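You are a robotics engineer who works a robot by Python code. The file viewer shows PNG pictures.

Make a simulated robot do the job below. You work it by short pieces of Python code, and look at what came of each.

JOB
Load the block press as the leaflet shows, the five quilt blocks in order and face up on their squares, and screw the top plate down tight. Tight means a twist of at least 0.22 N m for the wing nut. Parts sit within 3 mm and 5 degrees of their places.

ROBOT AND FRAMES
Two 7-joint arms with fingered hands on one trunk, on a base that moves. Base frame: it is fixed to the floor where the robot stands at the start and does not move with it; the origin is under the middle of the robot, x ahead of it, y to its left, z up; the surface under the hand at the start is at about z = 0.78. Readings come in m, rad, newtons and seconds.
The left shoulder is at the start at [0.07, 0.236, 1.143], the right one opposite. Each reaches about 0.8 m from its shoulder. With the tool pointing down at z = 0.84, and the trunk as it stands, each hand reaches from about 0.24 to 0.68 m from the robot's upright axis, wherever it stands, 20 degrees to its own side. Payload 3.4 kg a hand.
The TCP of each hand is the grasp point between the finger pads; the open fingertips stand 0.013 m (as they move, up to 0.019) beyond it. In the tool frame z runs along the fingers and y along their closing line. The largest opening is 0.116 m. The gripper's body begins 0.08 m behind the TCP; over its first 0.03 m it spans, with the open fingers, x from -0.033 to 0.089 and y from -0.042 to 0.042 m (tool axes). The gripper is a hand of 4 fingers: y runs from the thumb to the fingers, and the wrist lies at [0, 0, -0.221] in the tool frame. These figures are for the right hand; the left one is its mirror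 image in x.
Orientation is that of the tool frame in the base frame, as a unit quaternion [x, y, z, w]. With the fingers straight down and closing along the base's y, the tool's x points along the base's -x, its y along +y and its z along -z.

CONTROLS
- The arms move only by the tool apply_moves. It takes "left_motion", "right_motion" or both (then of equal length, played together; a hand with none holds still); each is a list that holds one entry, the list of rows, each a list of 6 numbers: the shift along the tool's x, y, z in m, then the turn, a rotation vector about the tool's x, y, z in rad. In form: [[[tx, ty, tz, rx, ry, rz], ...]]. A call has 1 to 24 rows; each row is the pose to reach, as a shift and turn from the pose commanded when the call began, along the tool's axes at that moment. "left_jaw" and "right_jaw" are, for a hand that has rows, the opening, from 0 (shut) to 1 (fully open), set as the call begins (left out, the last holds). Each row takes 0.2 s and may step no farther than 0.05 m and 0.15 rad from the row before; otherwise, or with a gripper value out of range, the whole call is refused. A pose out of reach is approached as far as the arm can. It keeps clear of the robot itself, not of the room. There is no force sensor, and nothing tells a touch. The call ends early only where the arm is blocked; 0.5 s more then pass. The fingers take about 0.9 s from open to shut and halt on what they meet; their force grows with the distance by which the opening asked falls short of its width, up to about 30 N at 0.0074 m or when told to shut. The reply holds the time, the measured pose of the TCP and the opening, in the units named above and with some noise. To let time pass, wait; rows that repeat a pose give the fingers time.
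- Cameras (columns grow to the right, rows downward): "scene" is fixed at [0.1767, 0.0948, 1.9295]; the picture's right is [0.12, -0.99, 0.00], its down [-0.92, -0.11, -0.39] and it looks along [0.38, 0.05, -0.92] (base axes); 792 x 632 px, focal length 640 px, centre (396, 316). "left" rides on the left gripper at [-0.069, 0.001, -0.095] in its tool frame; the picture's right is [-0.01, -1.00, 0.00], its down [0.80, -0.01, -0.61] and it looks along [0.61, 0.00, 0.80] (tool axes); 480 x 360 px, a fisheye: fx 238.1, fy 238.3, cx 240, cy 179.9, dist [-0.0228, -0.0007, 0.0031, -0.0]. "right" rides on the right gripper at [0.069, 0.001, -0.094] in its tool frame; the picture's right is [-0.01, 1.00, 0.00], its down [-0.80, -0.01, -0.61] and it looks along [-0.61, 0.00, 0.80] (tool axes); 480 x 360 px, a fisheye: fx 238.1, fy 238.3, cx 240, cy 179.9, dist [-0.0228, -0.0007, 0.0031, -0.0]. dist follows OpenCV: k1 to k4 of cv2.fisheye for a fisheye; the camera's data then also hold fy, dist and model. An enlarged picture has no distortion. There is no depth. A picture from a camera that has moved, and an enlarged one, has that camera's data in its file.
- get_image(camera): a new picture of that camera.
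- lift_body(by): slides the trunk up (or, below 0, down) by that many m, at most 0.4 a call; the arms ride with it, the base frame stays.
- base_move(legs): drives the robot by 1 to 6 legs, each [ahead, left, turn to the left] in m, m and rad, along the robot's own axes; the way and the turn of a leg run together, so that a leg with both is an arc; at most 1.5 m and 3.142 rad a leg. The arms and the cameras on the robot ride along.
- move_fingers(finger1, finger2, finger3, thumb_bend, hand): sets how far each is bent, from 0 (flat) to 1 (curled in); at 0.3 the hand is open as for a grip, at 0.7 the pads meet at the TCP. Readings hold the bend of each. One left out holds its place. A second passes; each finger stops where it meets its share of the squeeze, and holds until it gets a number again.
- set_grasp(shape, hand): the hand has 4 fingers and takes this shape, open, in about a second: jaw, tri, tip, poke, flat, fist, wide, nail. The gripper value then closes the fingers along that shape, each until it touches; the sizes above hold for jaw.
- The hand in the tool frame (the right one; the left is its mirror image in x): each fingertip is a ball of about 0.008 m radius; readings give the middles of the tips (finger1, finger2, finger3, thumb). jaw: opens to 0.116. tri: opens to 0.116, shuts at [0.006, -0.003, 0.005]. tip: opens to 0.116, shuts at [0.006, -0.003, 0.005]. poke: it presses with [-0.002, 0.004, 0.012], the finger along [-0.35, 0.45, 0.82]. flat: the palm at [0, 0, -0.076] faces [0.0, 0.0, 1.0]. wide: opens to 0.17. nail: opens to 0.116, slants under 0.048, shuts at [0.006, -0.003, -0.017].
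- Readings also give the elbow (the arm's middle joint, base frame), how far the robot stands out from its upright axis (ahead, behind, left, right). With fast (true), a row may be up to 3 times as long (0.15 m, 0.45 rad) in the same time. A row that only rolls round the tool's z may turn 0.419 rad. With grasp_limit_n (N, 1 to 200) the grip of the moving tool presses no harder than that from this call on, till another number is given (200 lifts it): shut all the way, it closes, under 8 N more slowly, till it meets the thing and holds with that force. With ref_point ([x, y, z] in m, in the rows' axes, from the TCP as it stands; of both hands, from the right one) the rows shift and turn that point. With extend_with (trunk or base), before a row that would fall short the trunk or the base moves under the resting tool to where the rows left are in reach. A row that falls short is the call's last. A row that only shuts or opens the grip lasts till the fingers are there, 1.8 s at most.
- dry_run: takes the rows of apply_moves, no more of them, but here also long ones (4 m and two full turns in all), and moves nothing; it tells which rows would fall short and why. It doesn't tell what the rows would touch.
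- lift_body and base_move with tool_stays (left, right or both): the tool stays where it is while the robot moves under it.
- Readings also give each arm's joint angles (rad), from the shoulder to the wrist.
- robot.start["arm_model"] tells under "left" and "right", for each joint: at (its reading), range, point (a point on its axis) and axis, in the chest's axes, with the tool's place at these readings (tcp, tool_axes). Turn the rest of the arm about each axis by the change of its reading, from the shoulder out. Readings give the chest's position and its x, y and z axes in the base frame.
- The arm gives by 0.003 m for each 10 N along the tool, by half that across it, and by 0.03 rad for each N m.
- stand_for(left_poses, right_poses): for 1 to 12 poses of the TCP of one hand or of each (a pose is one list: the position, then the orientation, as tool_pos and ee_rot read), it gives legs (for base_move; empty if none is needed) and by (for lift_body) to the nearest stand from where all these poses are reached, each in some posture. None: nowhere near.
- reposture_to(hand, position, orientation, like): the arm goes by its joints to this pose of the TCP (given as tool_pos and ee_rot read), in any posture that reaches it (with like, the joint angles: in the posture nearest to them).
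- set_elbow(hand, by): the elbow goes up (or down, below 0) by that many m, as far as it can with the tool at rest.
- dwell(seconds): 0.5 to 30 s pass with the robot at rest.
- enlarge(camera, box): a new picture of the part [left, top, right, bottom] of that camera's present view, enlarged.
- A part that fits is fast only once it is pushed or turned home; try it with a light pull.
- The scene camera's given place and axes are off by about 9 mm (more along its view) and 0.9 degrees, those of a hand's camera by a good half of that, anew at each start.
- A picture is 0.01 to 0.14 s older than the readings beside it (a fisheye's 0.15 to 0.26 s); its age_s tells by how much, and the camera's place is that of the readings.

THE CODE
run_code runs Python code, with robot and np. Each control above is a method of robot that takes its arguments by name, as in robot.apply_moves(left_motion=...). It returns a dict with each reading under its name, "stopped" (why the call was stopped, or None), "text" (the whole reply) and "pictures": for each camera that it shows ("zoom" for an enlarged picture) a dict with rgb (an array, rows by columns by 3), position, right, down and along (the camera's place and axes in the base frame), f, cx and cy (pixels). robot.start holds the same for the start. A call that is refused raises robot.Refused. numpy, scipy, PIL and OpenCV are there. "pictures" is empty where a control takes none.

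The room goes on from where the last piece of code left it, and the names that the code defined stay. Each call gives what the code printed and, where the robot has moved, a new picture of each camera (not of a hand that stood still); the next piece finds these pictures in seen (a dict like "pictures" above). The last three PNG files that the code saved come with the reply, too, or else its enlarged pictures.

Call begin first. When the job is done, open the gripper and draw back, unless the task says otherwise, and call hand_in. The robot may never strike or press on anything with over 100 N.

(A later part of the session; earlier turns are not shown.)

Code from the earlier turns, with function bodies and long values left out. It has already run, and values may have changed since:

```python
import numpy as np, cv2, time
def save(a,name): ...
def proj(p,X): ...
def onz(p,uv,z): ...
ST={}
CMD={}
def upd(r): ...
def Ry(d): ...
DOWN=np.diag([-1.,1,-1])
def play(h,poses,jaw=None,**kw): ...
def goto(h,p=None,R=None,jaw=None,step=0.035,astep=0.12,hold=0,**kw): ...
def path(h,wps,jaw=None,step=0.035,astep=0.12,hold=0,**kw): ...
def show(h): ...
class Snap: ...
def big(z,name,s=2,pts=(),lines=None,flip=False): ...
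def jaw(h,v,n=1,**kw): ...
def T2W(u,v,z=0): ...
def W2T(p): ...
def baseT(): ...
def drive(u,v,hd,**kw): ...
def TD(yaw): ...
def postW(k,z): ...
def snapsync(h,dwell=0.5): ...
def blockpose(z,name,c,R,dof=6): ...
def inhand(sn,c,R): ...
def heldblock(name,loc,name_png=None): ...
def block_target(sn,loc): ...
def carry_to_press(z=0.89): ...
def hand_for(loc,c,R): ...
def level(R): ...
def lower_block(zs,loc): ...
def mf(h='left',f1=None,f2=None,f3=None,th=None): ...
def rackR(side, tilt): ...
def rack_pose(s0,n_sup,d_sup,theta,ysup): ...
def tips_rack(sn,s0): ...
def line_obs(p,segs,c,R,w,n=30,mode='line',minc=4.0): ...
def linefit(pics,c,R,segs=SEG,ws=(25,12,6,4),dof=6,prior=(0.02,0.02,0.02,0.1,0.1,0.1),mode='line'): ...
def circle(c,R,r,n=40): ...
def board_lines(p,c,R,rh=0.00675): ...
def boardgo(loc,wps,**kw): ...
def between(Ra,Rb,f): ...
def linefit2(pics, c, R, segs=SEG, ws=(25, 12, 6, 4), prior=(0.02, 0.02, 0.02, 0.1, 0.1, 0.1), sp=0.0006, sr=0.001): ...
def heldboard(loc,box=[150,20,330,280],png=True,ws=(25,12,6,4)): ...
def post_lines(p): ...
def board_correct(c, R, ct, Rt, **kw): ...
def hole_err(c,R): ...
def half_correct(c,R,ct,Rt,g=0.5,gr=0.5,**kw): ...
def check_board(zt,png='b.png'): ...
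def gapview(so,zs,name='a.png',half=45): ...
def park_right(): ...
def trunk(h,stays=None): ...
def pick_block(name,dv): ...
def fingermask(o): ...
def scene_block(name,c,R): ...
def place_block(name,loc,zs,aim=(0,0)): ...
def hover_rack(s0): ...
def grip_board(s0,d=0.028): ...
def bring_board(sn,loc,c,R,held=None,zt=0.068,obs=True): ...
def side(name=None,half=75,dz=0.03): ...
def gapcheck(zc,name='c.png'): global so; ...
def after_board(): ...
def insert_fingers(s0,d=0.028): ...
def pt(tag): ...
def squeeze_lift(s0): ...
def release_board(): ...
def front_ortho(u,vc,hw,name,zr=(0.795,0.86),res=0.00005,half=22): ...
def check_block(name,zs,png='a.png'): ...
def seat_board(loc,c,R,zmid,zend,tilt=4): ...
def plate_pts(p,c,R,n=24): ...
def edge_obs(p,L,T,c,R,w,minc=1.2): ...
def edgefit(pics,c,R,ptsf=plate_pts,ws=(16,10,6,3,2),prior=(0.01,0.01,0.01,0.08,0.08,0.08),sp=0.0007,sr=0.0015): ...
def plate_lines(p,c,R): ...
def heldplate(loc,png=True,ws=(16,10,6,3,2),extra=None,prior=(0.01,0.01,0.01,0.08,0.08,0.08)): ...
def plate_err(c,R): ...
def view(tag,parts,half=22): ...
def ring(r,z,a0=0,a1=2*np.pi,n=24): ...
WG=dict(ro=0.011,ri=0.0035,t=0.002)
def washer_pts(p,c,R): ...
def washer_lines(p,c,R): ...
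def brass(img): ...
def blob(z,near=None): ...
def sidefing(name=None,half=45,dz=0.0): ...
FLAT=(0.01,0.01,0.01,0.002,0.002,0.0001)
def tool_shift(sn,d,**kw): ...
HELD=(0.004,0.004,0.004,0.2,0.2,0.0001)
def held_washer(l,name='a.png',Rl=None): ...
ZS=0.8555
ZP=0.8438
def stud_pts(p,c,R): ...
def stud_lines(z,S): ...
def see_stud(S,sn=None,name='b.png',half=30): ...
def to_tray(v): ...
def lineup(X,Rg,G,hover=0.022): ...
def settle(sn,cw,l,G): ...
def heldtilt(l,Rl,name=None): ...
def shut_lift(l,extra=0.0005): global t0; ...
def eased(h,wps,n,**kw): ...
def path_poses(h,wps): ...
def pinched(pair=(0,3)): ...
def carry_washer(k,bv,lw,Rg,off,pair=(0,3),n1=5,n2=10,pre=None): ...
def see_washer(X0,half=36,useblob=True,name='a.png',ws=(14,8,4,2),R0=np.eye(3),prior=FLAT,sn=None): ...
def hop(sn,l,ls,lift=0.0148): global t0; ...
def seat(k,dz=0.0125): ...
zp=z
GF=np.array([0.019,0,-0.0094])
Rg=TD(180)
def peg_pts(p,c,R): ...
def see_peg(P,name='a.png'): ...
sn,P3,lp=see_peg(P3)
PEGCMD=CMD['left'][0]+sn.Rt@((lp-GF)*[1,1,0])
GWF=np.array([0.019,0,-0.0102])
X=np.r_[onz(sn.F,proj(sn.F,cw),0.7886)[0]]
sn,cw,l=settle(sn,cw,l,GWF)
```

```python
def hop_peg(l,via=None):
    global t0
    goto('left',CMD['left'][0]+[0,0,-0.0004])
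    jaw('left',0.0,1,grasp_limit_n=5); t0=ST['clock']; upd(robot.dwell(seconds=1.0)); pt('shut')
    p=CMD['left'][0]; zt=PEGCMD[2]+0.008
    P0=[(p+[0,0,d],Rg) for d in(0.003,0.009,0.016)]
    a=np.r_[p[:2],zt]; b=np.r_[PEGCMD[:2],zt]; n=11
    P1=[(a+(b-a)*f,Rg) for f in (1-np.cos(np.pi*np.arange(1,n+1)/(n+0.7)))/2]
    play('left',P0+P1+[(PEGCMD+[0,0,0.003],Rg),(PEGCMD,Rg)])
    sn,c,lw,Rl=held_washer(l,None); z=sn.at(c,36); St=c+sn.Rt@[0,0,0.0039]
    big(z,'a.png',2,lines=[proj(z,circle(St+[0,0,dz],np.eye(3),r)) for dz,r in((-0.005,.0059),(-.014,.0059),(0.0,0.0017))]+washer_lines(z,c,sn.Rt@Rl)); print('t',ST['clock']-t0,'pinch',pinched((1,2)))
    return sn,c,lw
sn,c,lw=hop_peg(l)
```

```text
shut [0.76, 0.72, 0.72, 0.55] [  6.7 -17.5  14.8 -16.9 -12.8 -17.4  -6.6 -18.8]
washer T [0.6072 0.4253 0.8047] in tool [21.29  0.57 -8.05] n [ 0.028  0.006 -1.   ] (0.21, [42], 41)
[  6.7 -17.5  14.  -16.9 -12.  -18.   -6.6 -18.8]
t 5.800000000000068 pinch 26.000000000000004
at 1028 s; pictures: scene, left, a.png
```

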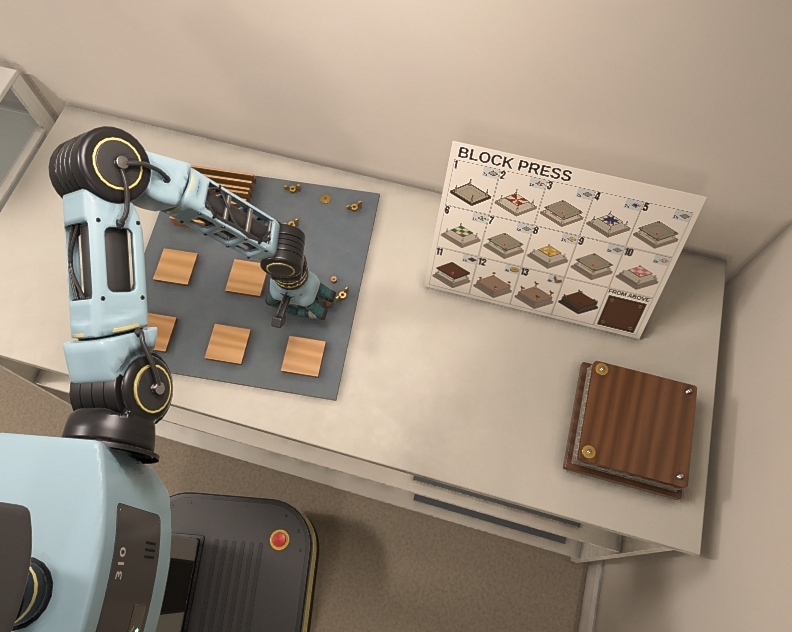

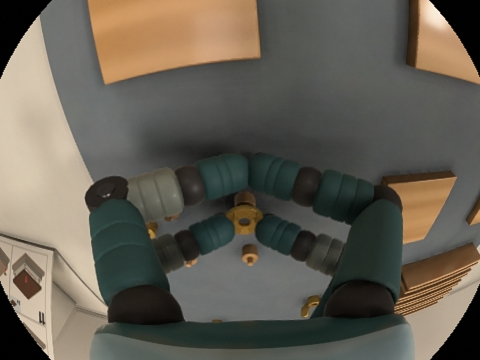

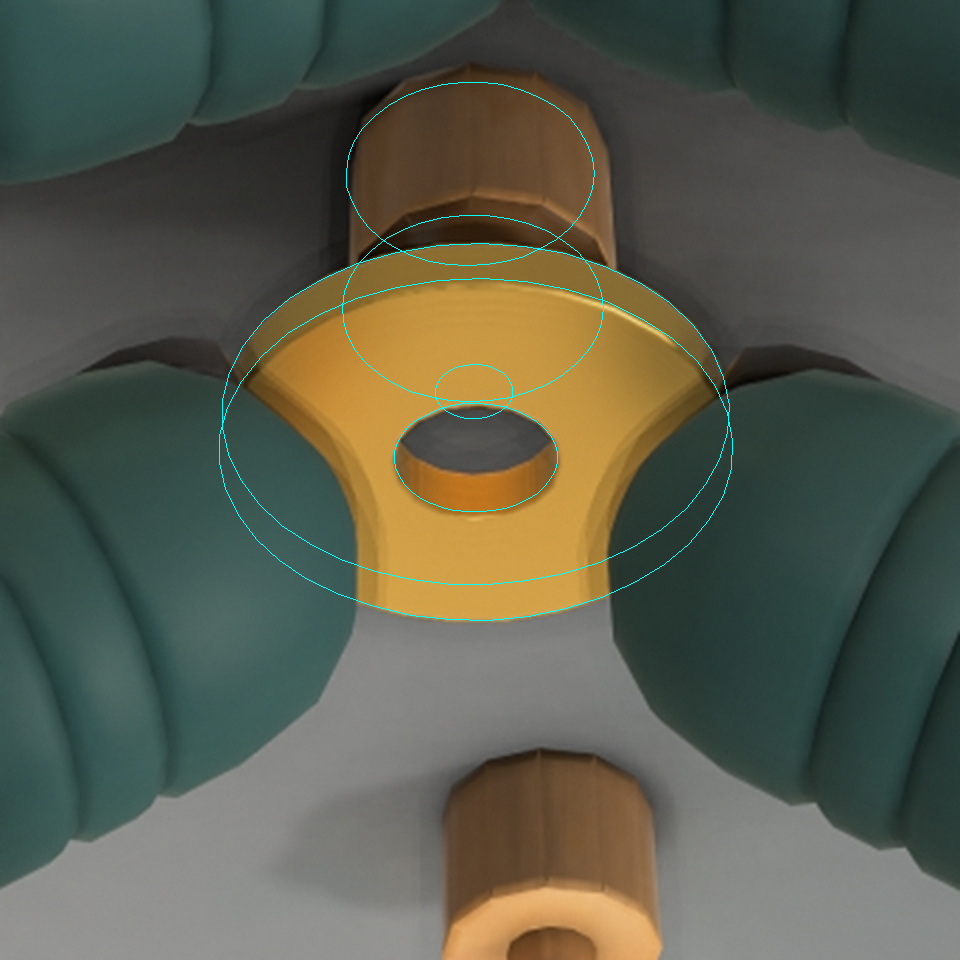

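```python
def seat_peg(sn,d):
    p=CMD['left'][0]+sn.Rt@np.array([d[0],d[1],0])
    play('left',[(p,Rg)]+[(p-[0,0,z_],Rg) for z_ in(0.0015,0.003,0.005,0.0065)])
    s2=Snap('left'); a=s2.at(P3,45)['rgb']
    jaw('left',0.27,1,grasp_limit_n=200)
    goto('left',CMD['left'][0]+[0,0,0.03],step=0.008)
    s2=Snap('left'); b=s2.at(P3,35)['rgb']; save(np.hstack([a,b]),'a.png')
seat_peg(sn,[-0.0009,-0.0004])
```

```text
at 1033 s; pictures: scene, left, a.png
```

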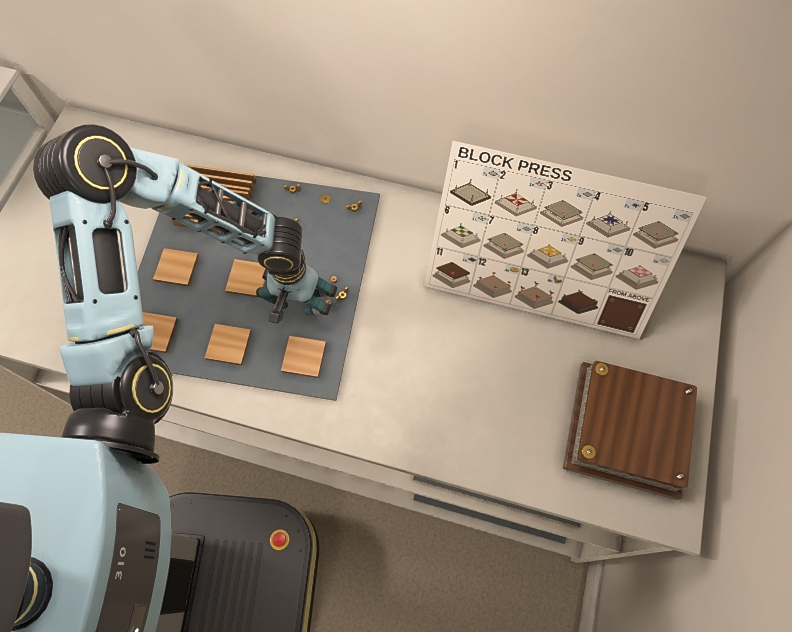

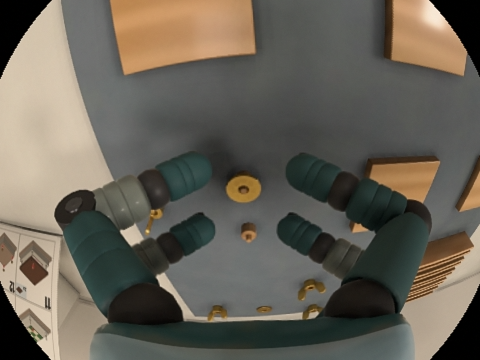

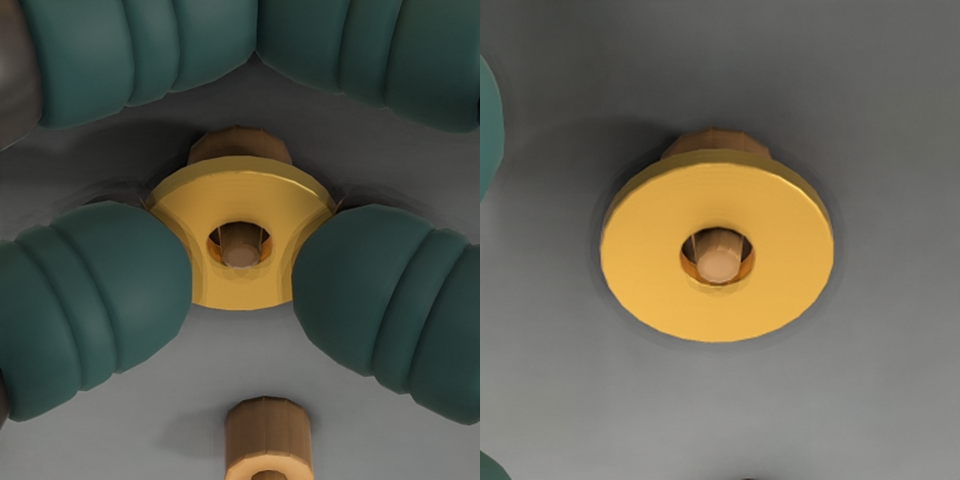

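```python
def pad_lineup(X):
    goto('left',CMD['left'][0]+[0,0,0.03]); upd(robot.set_grasp(shape='jaw',hand='left'))
    R_=TD(260); path('left',[(X-R_@GPW+[0,0,0.05],R_),(X-R_@GPW+[0,0,0.022],R_)],jaw=0.31,astep=0.15); show('left')
    sn,cw,l,_=see_washer(X,name=None)
    return settle(sn,cw,l,GPW)
GPW=np.array([-0.019,0,0.0039])
sn,cw,l=pad_lineup(np.r_[P3[:2],0.798])
```

```text
left pos [0.6724 0.3402 0.8236] errmm [ 0.3 -0.4 -0.3] errdeg [-0.07  0.09 -0.08] gap 0.036 q [ 0.23  2.28 -1.23  2.08  2.08 -0.56  0.87] elbow [0.592, 0.4922, 1.2934]
washer T [0.6053 0.4262 0.7979] in tool [-18.11   0.04  24.77] n [-0.002 -0.002 -1.   ] (0.24, [58], 55)
washer T [0.6058 0.4255 0.7976] in tool [-18.85   0.36   8.65] n [-0.002 -0.002 -1.   ] (0.23, [59], 55)
washer T [0.6052 0.4257 0.7983] in tool [-19.27  -0.02   4.09] n [-0.002 -0.002 -1.   ] (0.2, [58], 55)
[-18.5  26.4   4.4  18.2  26.3   4.8  19.1 -26.6   5.  -18.9 -25.5   4.7]
at 1041 s; pictures: scene, left, a.png
```

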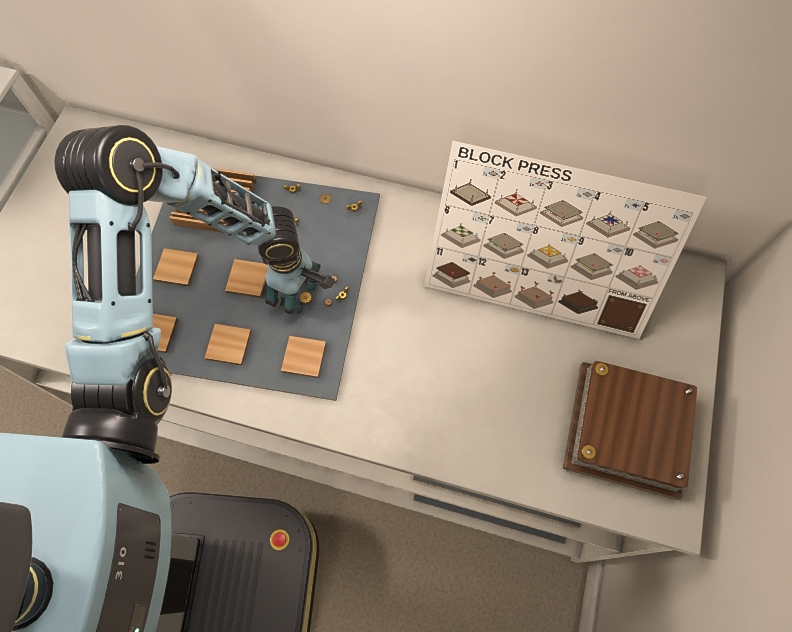

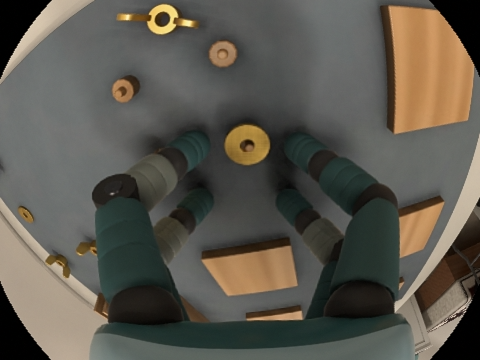

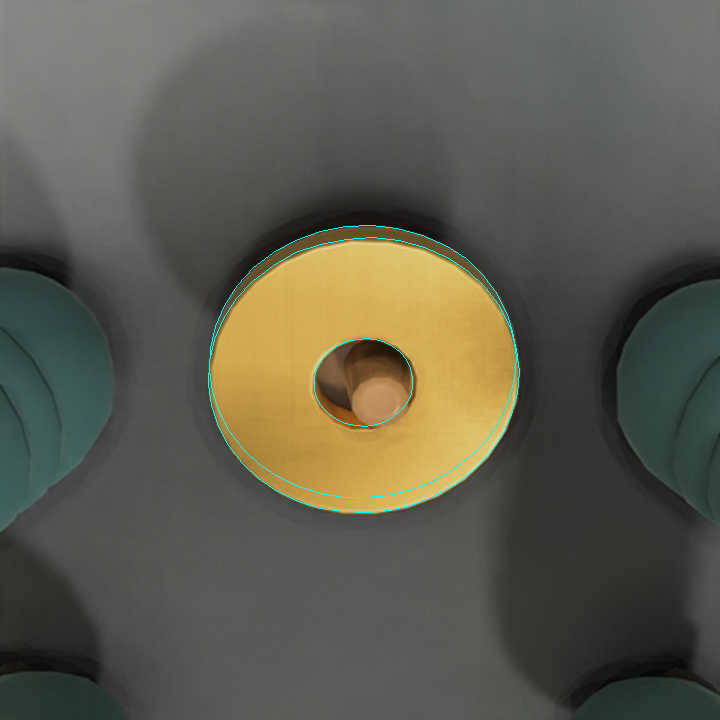

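```python
def pad_take(sn,l):
    global t0
    tool_shift(sn,[0,0,l[2]-0.0036])
    jaw('left',0.0,1,grasp_limit_n=8); upd(robot.dwell(seconds=1)); pt('shut'); t0=ST['clock']
    goto('left',CMD['left'][0]+[0,0,0.004],step=0.002)
    sn,c,lw,Rl=held_washer(np.r_[l[:2],0.004],None)
    upd(robot.dwell(seconds=8))
    return held_washer(lw,'a.png',Rl)
sn,c,lw,Rl=pad_take(sn,l)
```

```text
shut [0.65, 0.71, 0.71, 0.64] [ 15.5   3.7   6.3   4.   -6.5   3.9 -16.1   3.8]
washer T [0.6054 0.4274 0.8004] in tool [-18.9   -0.06   4.29] n [ 0.018 -0.004 -1.   ] (0.22, [42], 40)
[ 15.5   3.7   6.3   4.   -6.5   3.9 -16.1   3.8]
washer T [0.605  0.4275 0.8002] in tool [-18.83  -0.48   4.52] n [ 0.018 -0.025 -1.   ] (0.2, [42], 40)
[ 15.5   3.7   6.3   4.   -6.5   3.9 -16.1   3.8]
at 1056 s; pictures: scene, left, a.png
```

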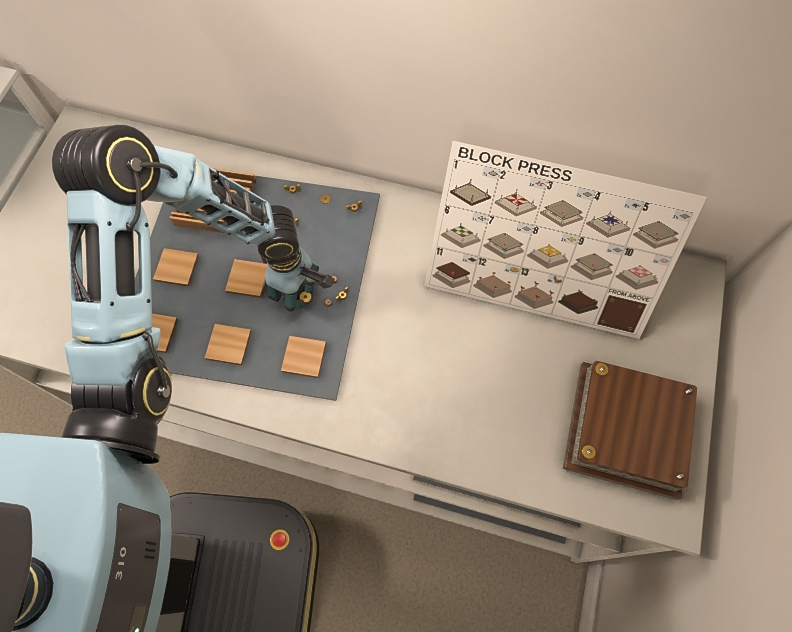

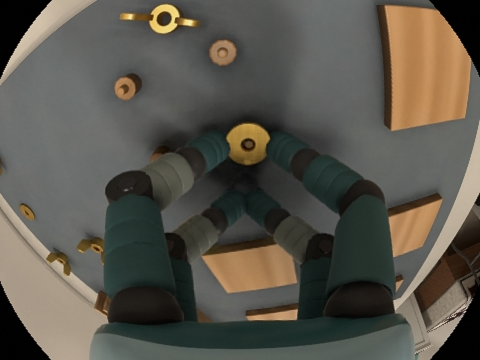

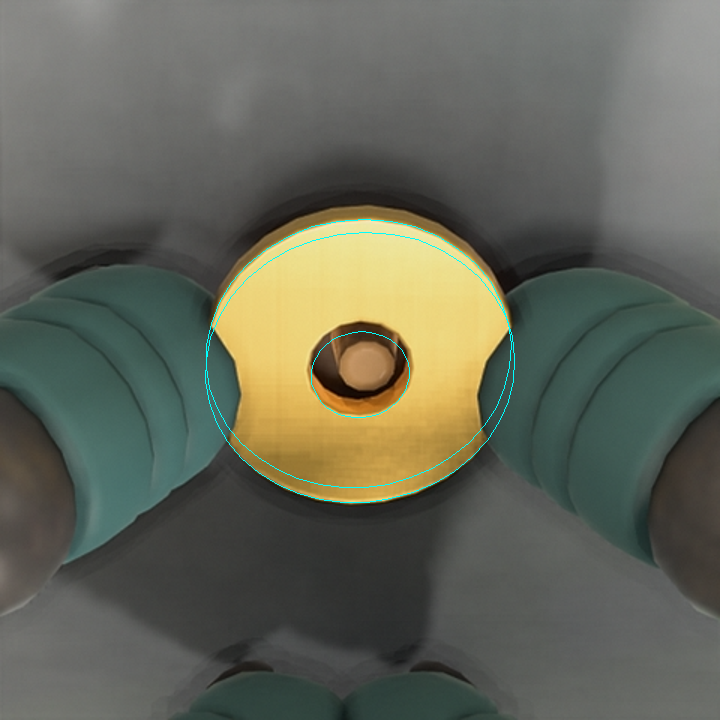

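```python
code='''
def washer_pts2(p,c,R):
    P,T=washer_pts(p,c,R); cam=(p['position']-c)@R; a=np.arctan2(cam[1],cam[0]); P2,T2=ring(WG['ro'],0,a-0.8,a+0.8,12)
    return np.vstack([P,P2]),np.vstack([T,T2])
def held_washer(l,name='a.png',Rl=None,sn=None):
    sn=sn or Snap('left'); c0=sn.pt+sn.Rt@l; Rl=DOWN if Rl is None else Rl; z=sn.at(c0,50); best=None
    for t in(0,-7,7):
      for dx in(0,-0.0006,0.0006):
        (c,R),hp,info=edgefit([(z,None)],c0+sn.Rt[:,0]*dx,sn.Rt@Ry(t)@Rl,washer_pts2,ws=(8,4,2),prior=HELD)
        if best is None or info[2]>best[0]: best=(info[2],c,R,info)
    _,c,R,info=best; l=sn.Rt.T@(c-sn.pt)
    print('held T',W2T(c),'in tool',(l*1000).round(2),'n',(sn.Rt.T@R[:,2]).round(3),info[:3],(sn.tips[:,1:]*1000).round(1).ravel())
    if name: big(z,name,1.5,lines=washer_lines(z,c,R))
    return sn,c,l,sn.Rt.T@R
'''
open('/workdir/runs/start0/lib9.py','a').write(code); exec(code)
sn,c,lw,Rl=held_washer(lw,None,sn=sn)
upd(robot.dwell(seconds=5)); sn,c,lw,Rl=held_washer(lw,'a.png',Rl)
```

```text
held T [0.6049 0.4261 0.8015] in tool [-20.22  -0.34   3.2 ] n [-0.055 -0.022 -0.998] (0.23, [57], 43) [ 15.5   3.7   6.3   4.   -6.5   3.9 -16.1   3.8]
held T [0.6049 0.4261 0.8016] in tool [-20.25  -0.33   3.12] n [-0.053 -0.024 -0.998] (0.26, [58], 45) [ 15.5   3.7   6.3   4.   -6.5   3.9 -16.1   3.8]
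at 1061 s; pictures: scene, a.png
```

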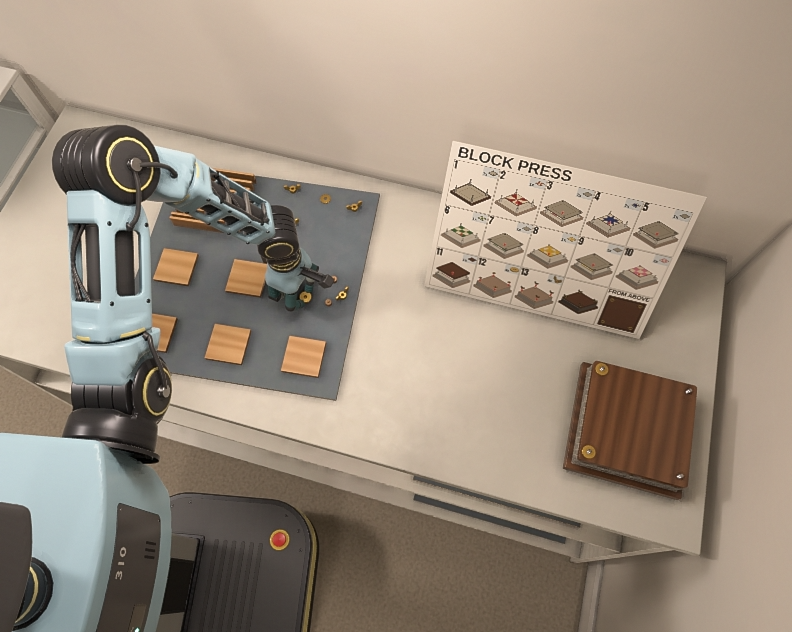

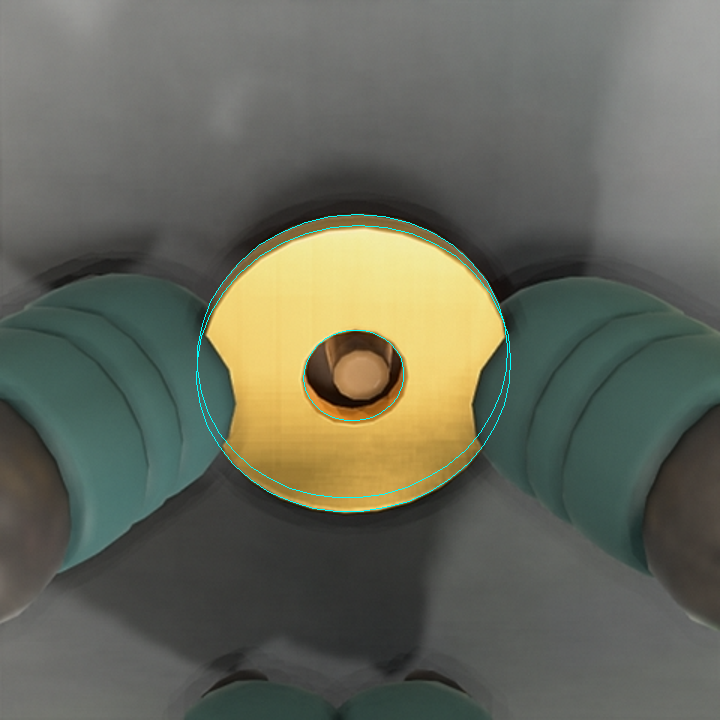

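```python
def carry_pad(k,bv,lw,Rl):
    R_=TD(180); p=CMD['left'][0]; b=baseT()
    eased('left',[(p+[0,0,0.03],None)],5)
    eased('left',[(T2W(0.57,b[1]-0.20,0.85),R_)],18)
    drive(0.04,bv,-80); St=postW(k,ZS); print('pinch',pinched(),ST['clock']-t0)
    if pinched()<22: return None,None,None,None
    p=CMD['left'][0]; pe=St-R_@lw+[0,0,0.034]
    eased('left',[(np.r_[p[:2],pe[2]],None)],5); eased('left',[(pe,None)],12); show('left')
    sn,c,lw,Rl=held_washer(lw,None,Rl)
    if pinched()<22: return None,None,None,None
    S2,ls=see_stud(St,sn)
    d=ls-lw-[0,0,0.002+0.0018]; eased('left',[(CMD['left'][0]+sn.Rt@(d*[1,1,0.3]),None),(CMD['left'][0]+sn.Rt@d,None)],7)
    sn,c,lw,Rl=held_washer(lw,None,Rl); z=sn.at(c,40); St=c+sn.Rt@[0,0,0.0038]
    big(z,'a.png',2,lines=stud_lines(z,St)[:1]+washer_lines(z,c,sn.Rt@Rl)); print('stud pred in tool',(sn.Rt.T@(S2-sn.pt)*1000).round(2),'t',ST['clock']-t0)
    return sn,c,lw,Rl
sn,c,lw,Rl=carry_pad('FR',0.15,lw,Rl)
```

```text
base T [  0.0394   0.1514 -78.9924] out [0.4, 0.263, 0.557, 0.522]
pinch 31.6 24.799999999999955
left pos [ 0.5615 -0.3777  0.8952] errmm [0.6 1.5 2.6] errdeg [-0.11  0.01 -0.  ] gap 0.0119 q [-1.07  2.27  0.53  1.07  2.19 -1.21 -0.27] elbow [0.5053, -0.0911, 1.209]
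held T [ 0.5954 -0.282   0.8923] in tool [-20.04  -0.53   2.99] n [-0.068 -0.015 -0.998] (0.18, [57], 56) [ 14.4   4.2   6.1   3.   -6.5   3.9 -16.1   3.8]
stud d [ 0.14  0.3  -0.  ] in tool [-20.8    0.4   39.81] (0.25, [39], 35)
held T [ 0.5944 -0.2839  0.8592] in tool [-20.1   -0.49   2.9 ] n [-0.062 -0.015 -0.998] (0.22, [60], 57) [ 14.4   4.2   6.1   3.   -6.5   3.9 -16.1   3.8]
stud pred in tool [-19.78  -1.46   6.62] t 32.09999999999991
at 1077 s; pictures: scene, right, left, b.png, a.png
```

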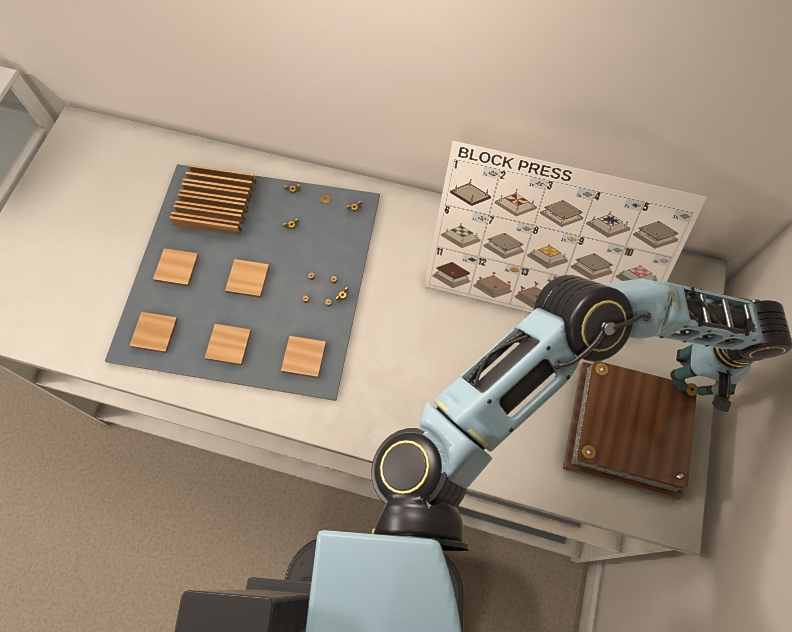

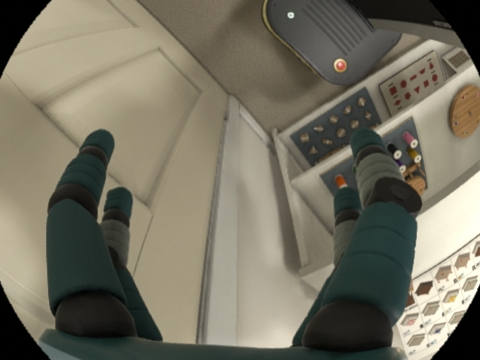

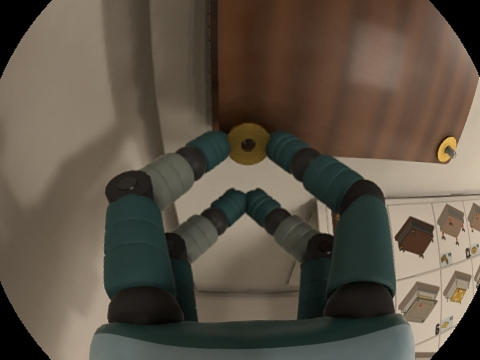

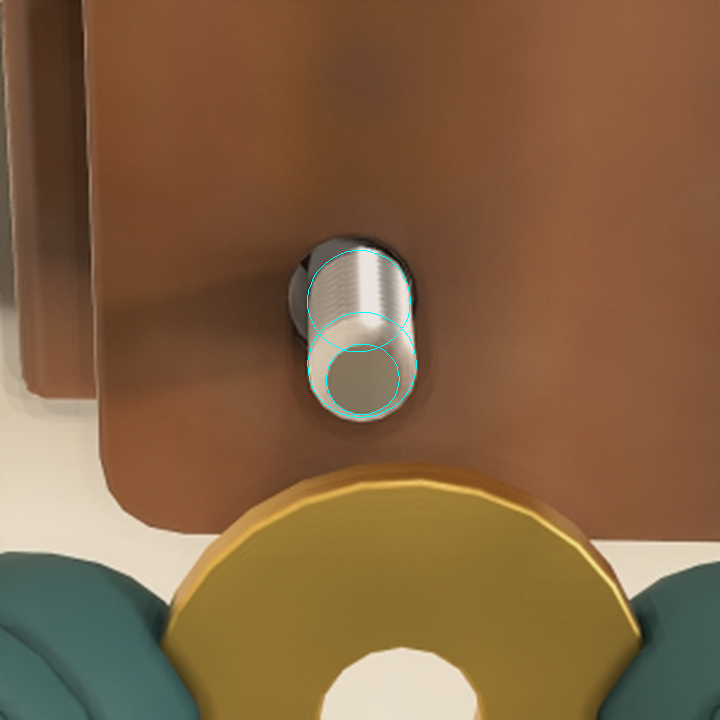

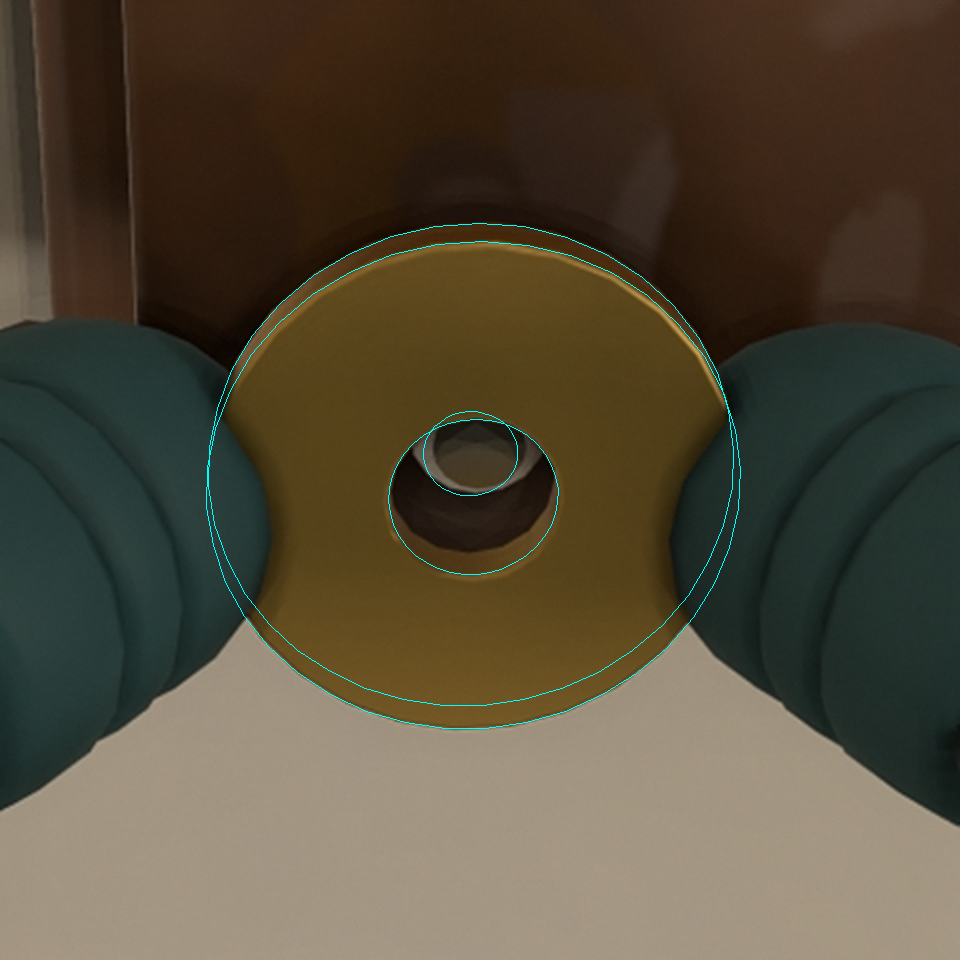

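```python
def seat_pad(k,d,dz=0.0053):
    goto('left',CMD['left'][0]+sn.Rt@np.array([d[0],d[1],dz]),step=0.0015)
    s2=Snap('left'); a=s2.at(postW(k,ZP+0.008),45)['rgb']; save(a,'a.png')
seat_pad('FR',[0,-0.0003])
```

```text
at 1078 s; pictures: scene, left, a.png
```

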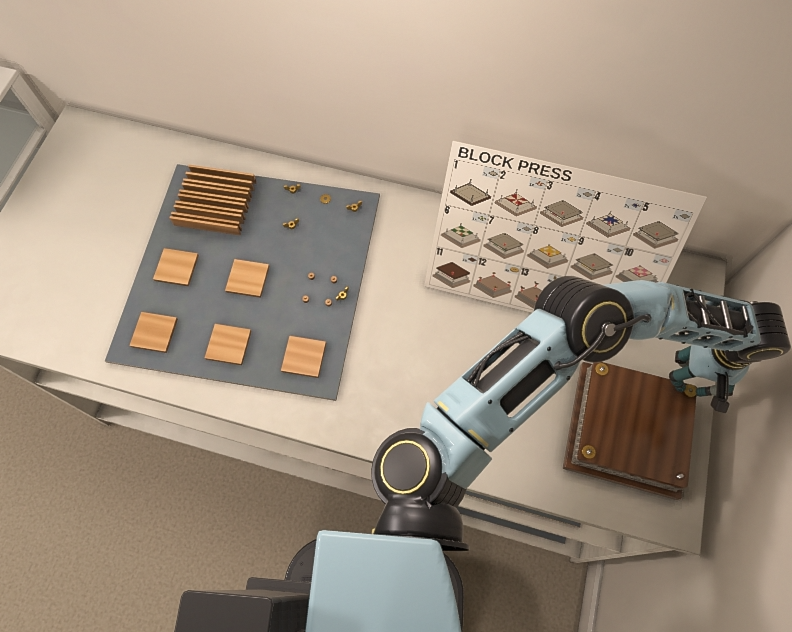

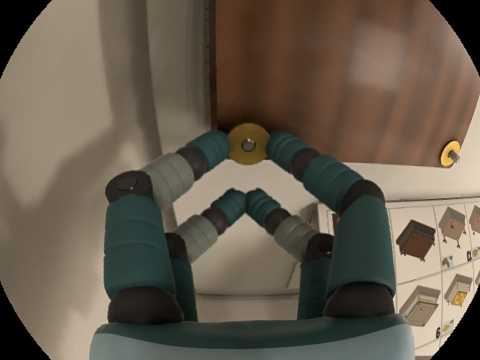

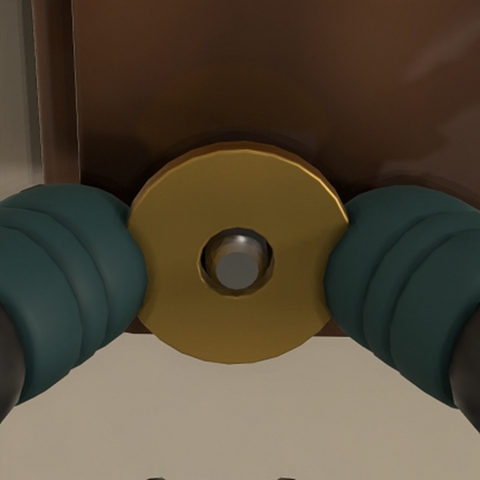

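```python
def let_go(k):
    jaw('left',0.30,1); upd(robot.dwell(seconds=0.5))
    goto('left',CMD['left'][0]+[0,0,0.025],step=0.008,grasp_limit_n=200)
    s2=Snap('left'); save(s2.at(postW(k,ZP+0.003),36)['rgb'],'a.png')
let_go('FR')
```

```text
at 1082 s; pictures: scene, left, a.png
```

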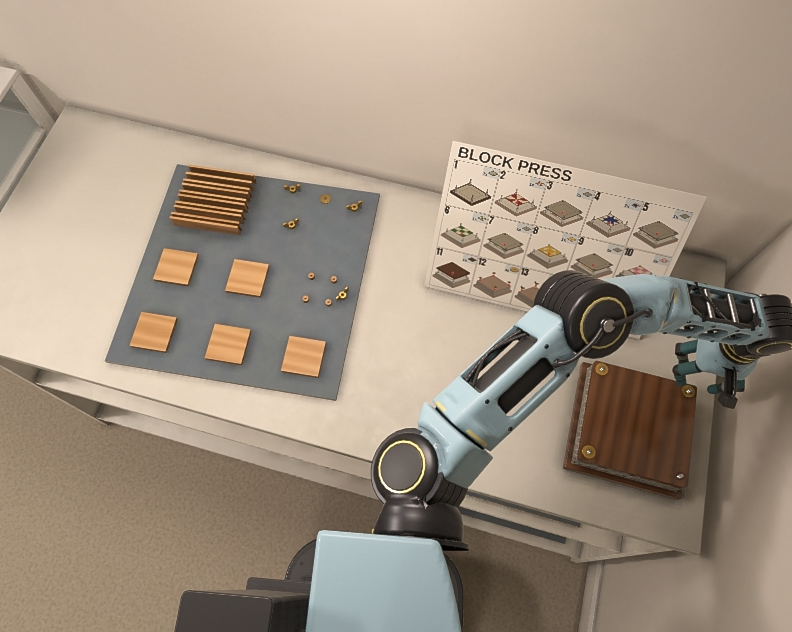

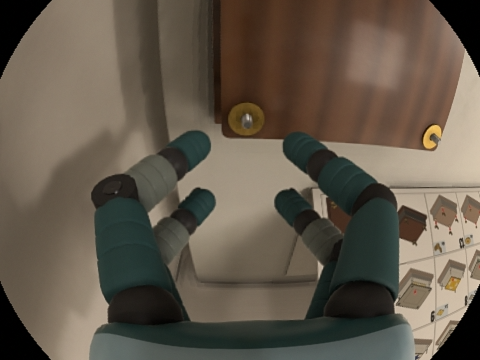

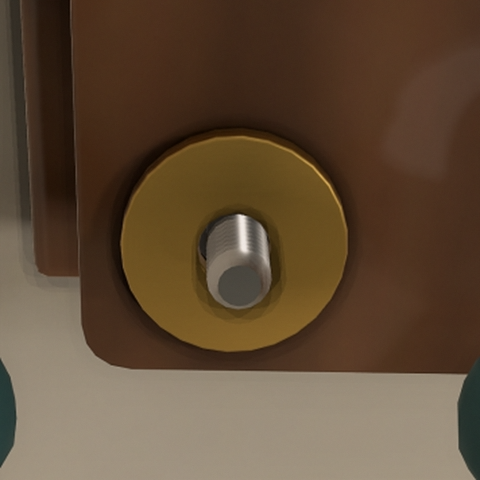

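```python
to_tray(0.54); upd(robot.set_grasp(shape='nail',hand='left')); Rg=TD(195)
path('left',[(P3+T2W(0.05,0,0.06)-Rg@GF,Rg),(P3+T2W(0.015,0,0.016)-Rg@GF,Rg),(P3+[0,0,0.0095]-Rg@GF,Rg)],step=0.02,jaw=0.27); show('left')
sn,P3,lp=see_peg(P3,'b.png'); PEGCMD=CMD['left'][0]+sn.Rt@((lp-GF-[0.0007,0,0])*[1,1,0])+[0,0,-(lp[2]+0.0005)]
goto('left',CMD['left'][0]+[0,0,0.04])
X=T2W(0.834,0.460,0.7886)
path('left',[(X-Rg@GWF+T2W(-0.03,0,0.06),Rg)]); sn=Snap('left'); big(sn.zoom([120,150,400,330]),'c.png',1.6)
print([ (round(u,3),proj(sn.F,T2W(u,0.46,0.78))[0].round(0)) for u in (0.90,0.91,0.92,0.93,0.94)])
sn,cw,l,_=see_washer(X,half=22,sn=sn)
```

```text
base T [  0.0378   0.5435 -78.9063] out [0.399, 0.263, 0.542, 0.522]
left pos [0.6458 0.322  0.7953] errmm [-1.1  1.3 -0.8] errdeg [0.22 0.13 0.03] gap 0.0307 q [ 0.33  2.13 -1.22  2.09  1.77 -0.64  0.05] elbow [0.6075, 0.507, 1.259]
peg [0.6046 0.426  0.796 ] [19.0278  0.7515 -0.6998] (1.05, [40], 18)
[(0.9, array([217., 235.])), (0.91, array([215., 241.])), (0.92, array([213., 246.])), (0.93, array([212., 251.])), (0.94, array([210., 256.]))]
washer T [0.8436 0.4631 0.779 ] in tool [58.62  7.51 58.44] n [-0.    -0.002 -1.   ] (0.6, [37], 26)
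at 1094 s; pictures: scene, right, left, b.png, c.png, a.png
```

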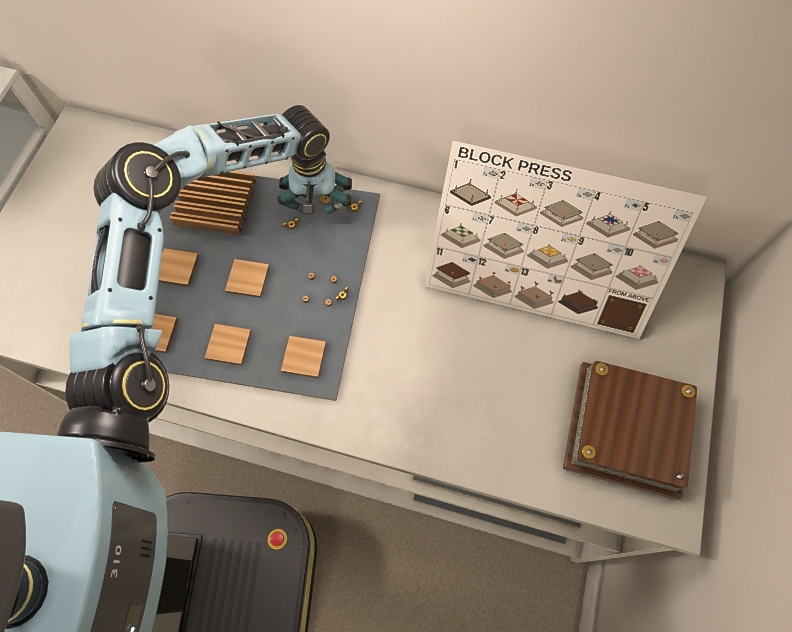

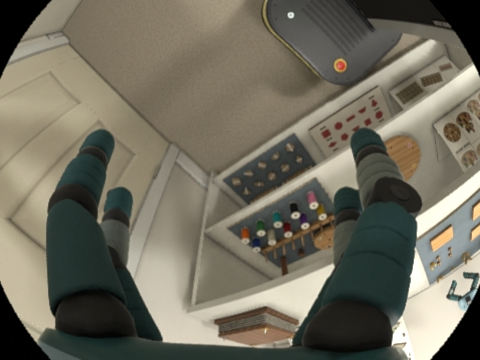

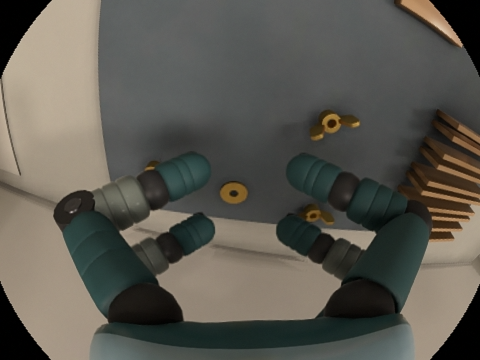

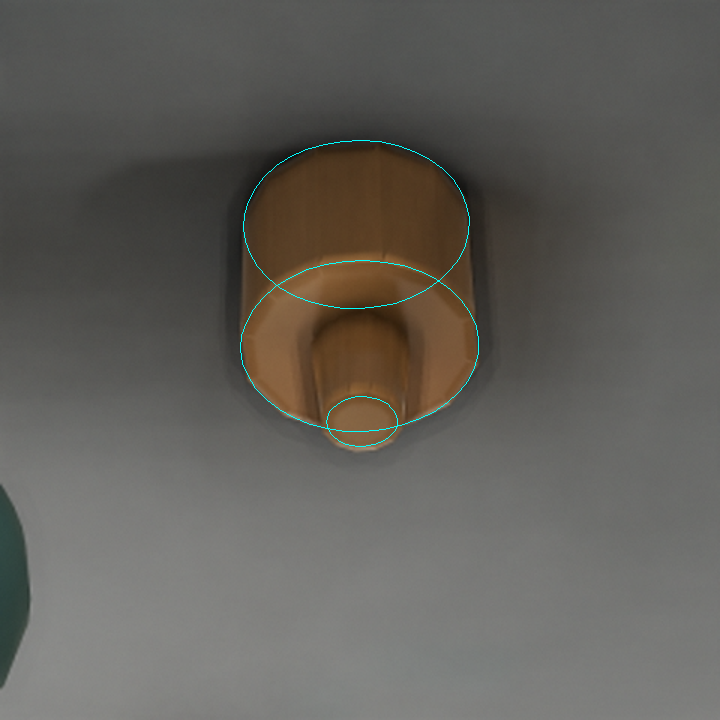

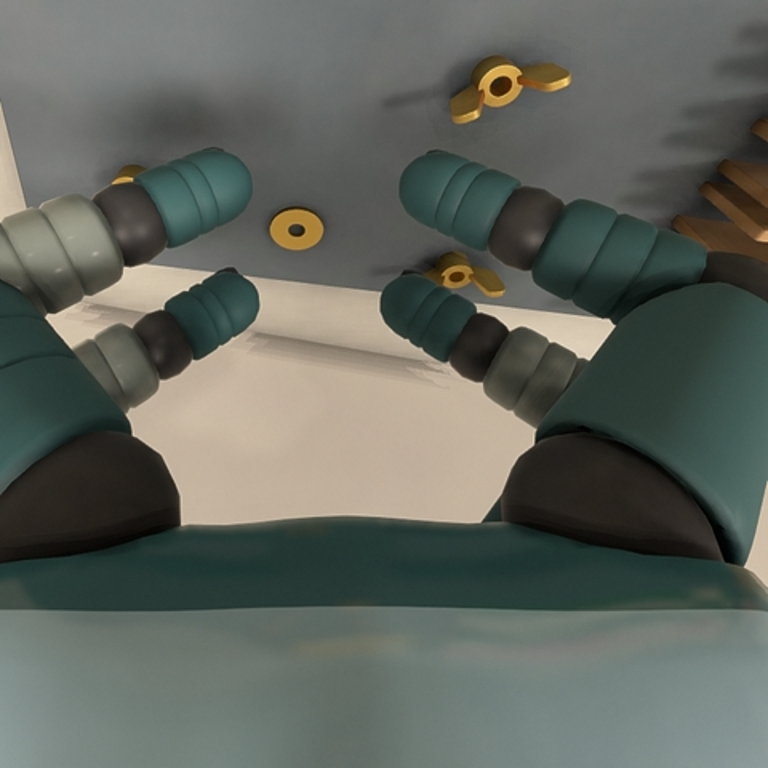

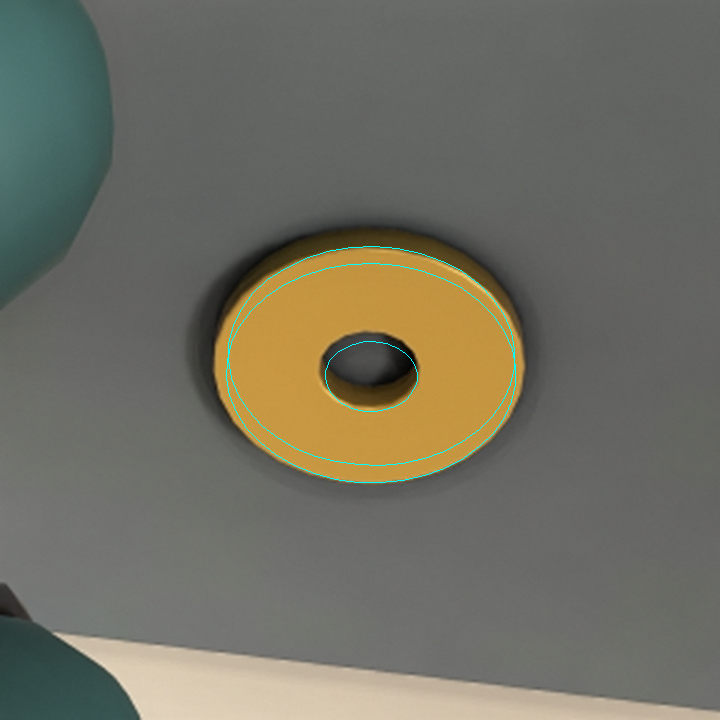

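```python
code='''
def washer_top(p,c,R):
    cam=(p['position']-c)@R; a=np.arctan2(cam[1],cam[0]); h=np.pi/2
    L=[ring(WG['ro'],0,0,2*np.pi,48),ring(WG['ri'],0,a-h,a+h,12)]
    return np.vstack([l[0] for l in L]),np.vstack([l[1] for l in L])
def see_washer(X0,half=36,useblob=True,name='a.png',ws=(14,8,4,2),R0=np.eye(3),prior=FLAT,sn=None):
    sn=sn or Snap('left'); z=sn.at(X0,half); X=X0
    if useblob: X=onz(z,blob(z)[0],X0[2]-0.0005)[0]+[0,0,0.0005]
    (c,R),hp,info=edgefit([(z,None)],X,R0,washer_top,ws=ws,prior=prior); best=None
    ray=(c-z['position'])/np.linalg.norm(c-z['position'])
    for d in(0,-0.003,0.003):
        (c1,R1),hp,i1=edgefit([(z,None)],c+ray*d,R,washer_pts2,ws=(5,3,2),prior=prior)
        if best is None or i1[2]>best[0]: best=(i1[2],c1,R1,i1)
    _,c,R,info=best; l=sn.Rt.T@(c-sn.pt)
    print('washer T',W2T(c),'in tool',(l*1000).round(2),info[:3])
    if name: big(z,name,1.5,lines=washer_lines(z,c,R))
    return sn,c,l,R
'''
open('/workdir/runs/start0/lib9.py','a').write(code); exec(code)
sn,cw,l,_=see_washer(X,half=22,sn=sn,name=None); X=onz(sn.F,proj(sn.F,cw),0.7886)[0]; print(W2T(X))
path('left',[(X-Rg@GWF+[0,0,0.04],Rg),(X-Rg@GWF+[0,0,0.024],Rg)],step=0.015); show('left')
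sn,cw,l,_=see_washer(X,half=30)
```

```text
washer T [0.835  0.4608 0.7885] in tool [49.64  7.51 48.91] (0.14, [67], 67)
[0.8349 0.4608 0.7886]
left pos [0.878  0.3186 0.8015] errmm [-1.5  0.7 -0.9] errdeg [0.11 0.12 0.03] gap 0.0308 q [ 0.54  1.66 -1.23  0.88  2.11 -1.12 -0.83] elbow [0.6383, 0.4657, 1.1418]
washer T [0.8332 0.4616 0.7882] in tool [18.48 -0.28 12.93] (0.22, [72], 72)
at 1096 s; pictures: scene, left, a.png
```

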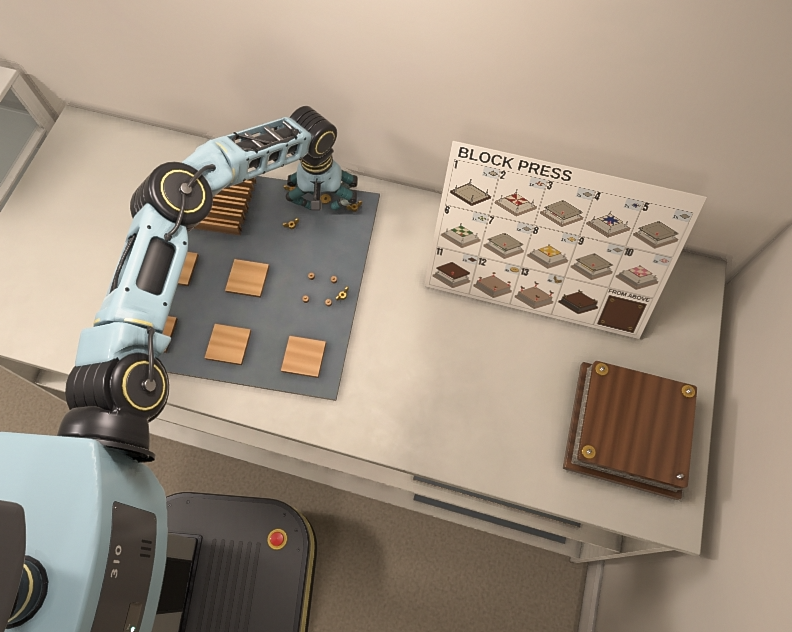

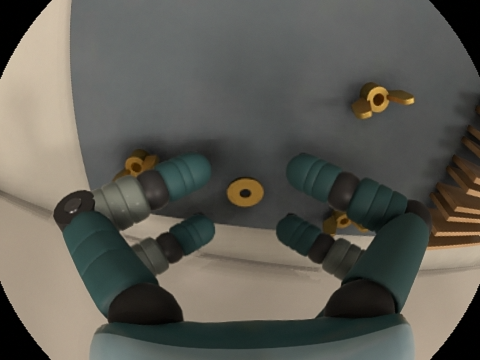

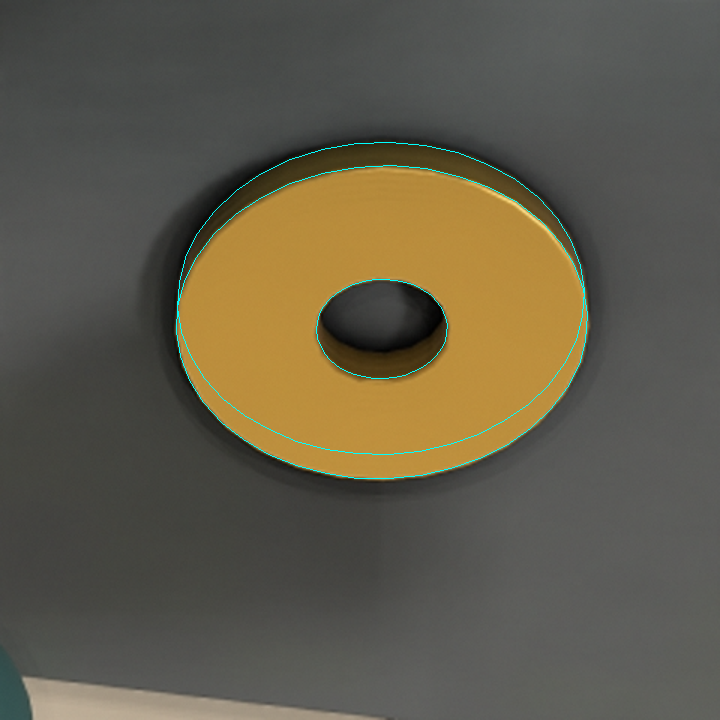

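```python
print(((onz(sn.F,(155,160),0.805)-sn.pt)@sn.Rt*1000).round(1))
sn,cw,l=settle(sn,cw,l,GWF); show('left')
```

```text
[[-16.4  44.4  -3.9]]
washer T [0.8343 0.461  0.7881] in tool [19.39  0.15 -5.31] (0.27, [72], 70)
washer T [0.8338 0.4616 0.7888] in tool [19.29  0.38 -9.46] (0.17, [72], 69)
[-19.   24.  -17.8  19.2  23.9 -17.2  19.3 -23.1 -17.3 -18.6 -22.9 -17. ]
left pos [0.8779 0.3193 0.7796] errmm [-1.3  1.2  0.2] errdeg [0.11 0.12 0.03] gap 0.0314 q [ 0.52  1.61 -1.25  0.83  2.14 -1.09 -0.85] elbow [0.6408, 0.4605, 1.129]
at 1100 s; pictures: scene, left, a.png
```

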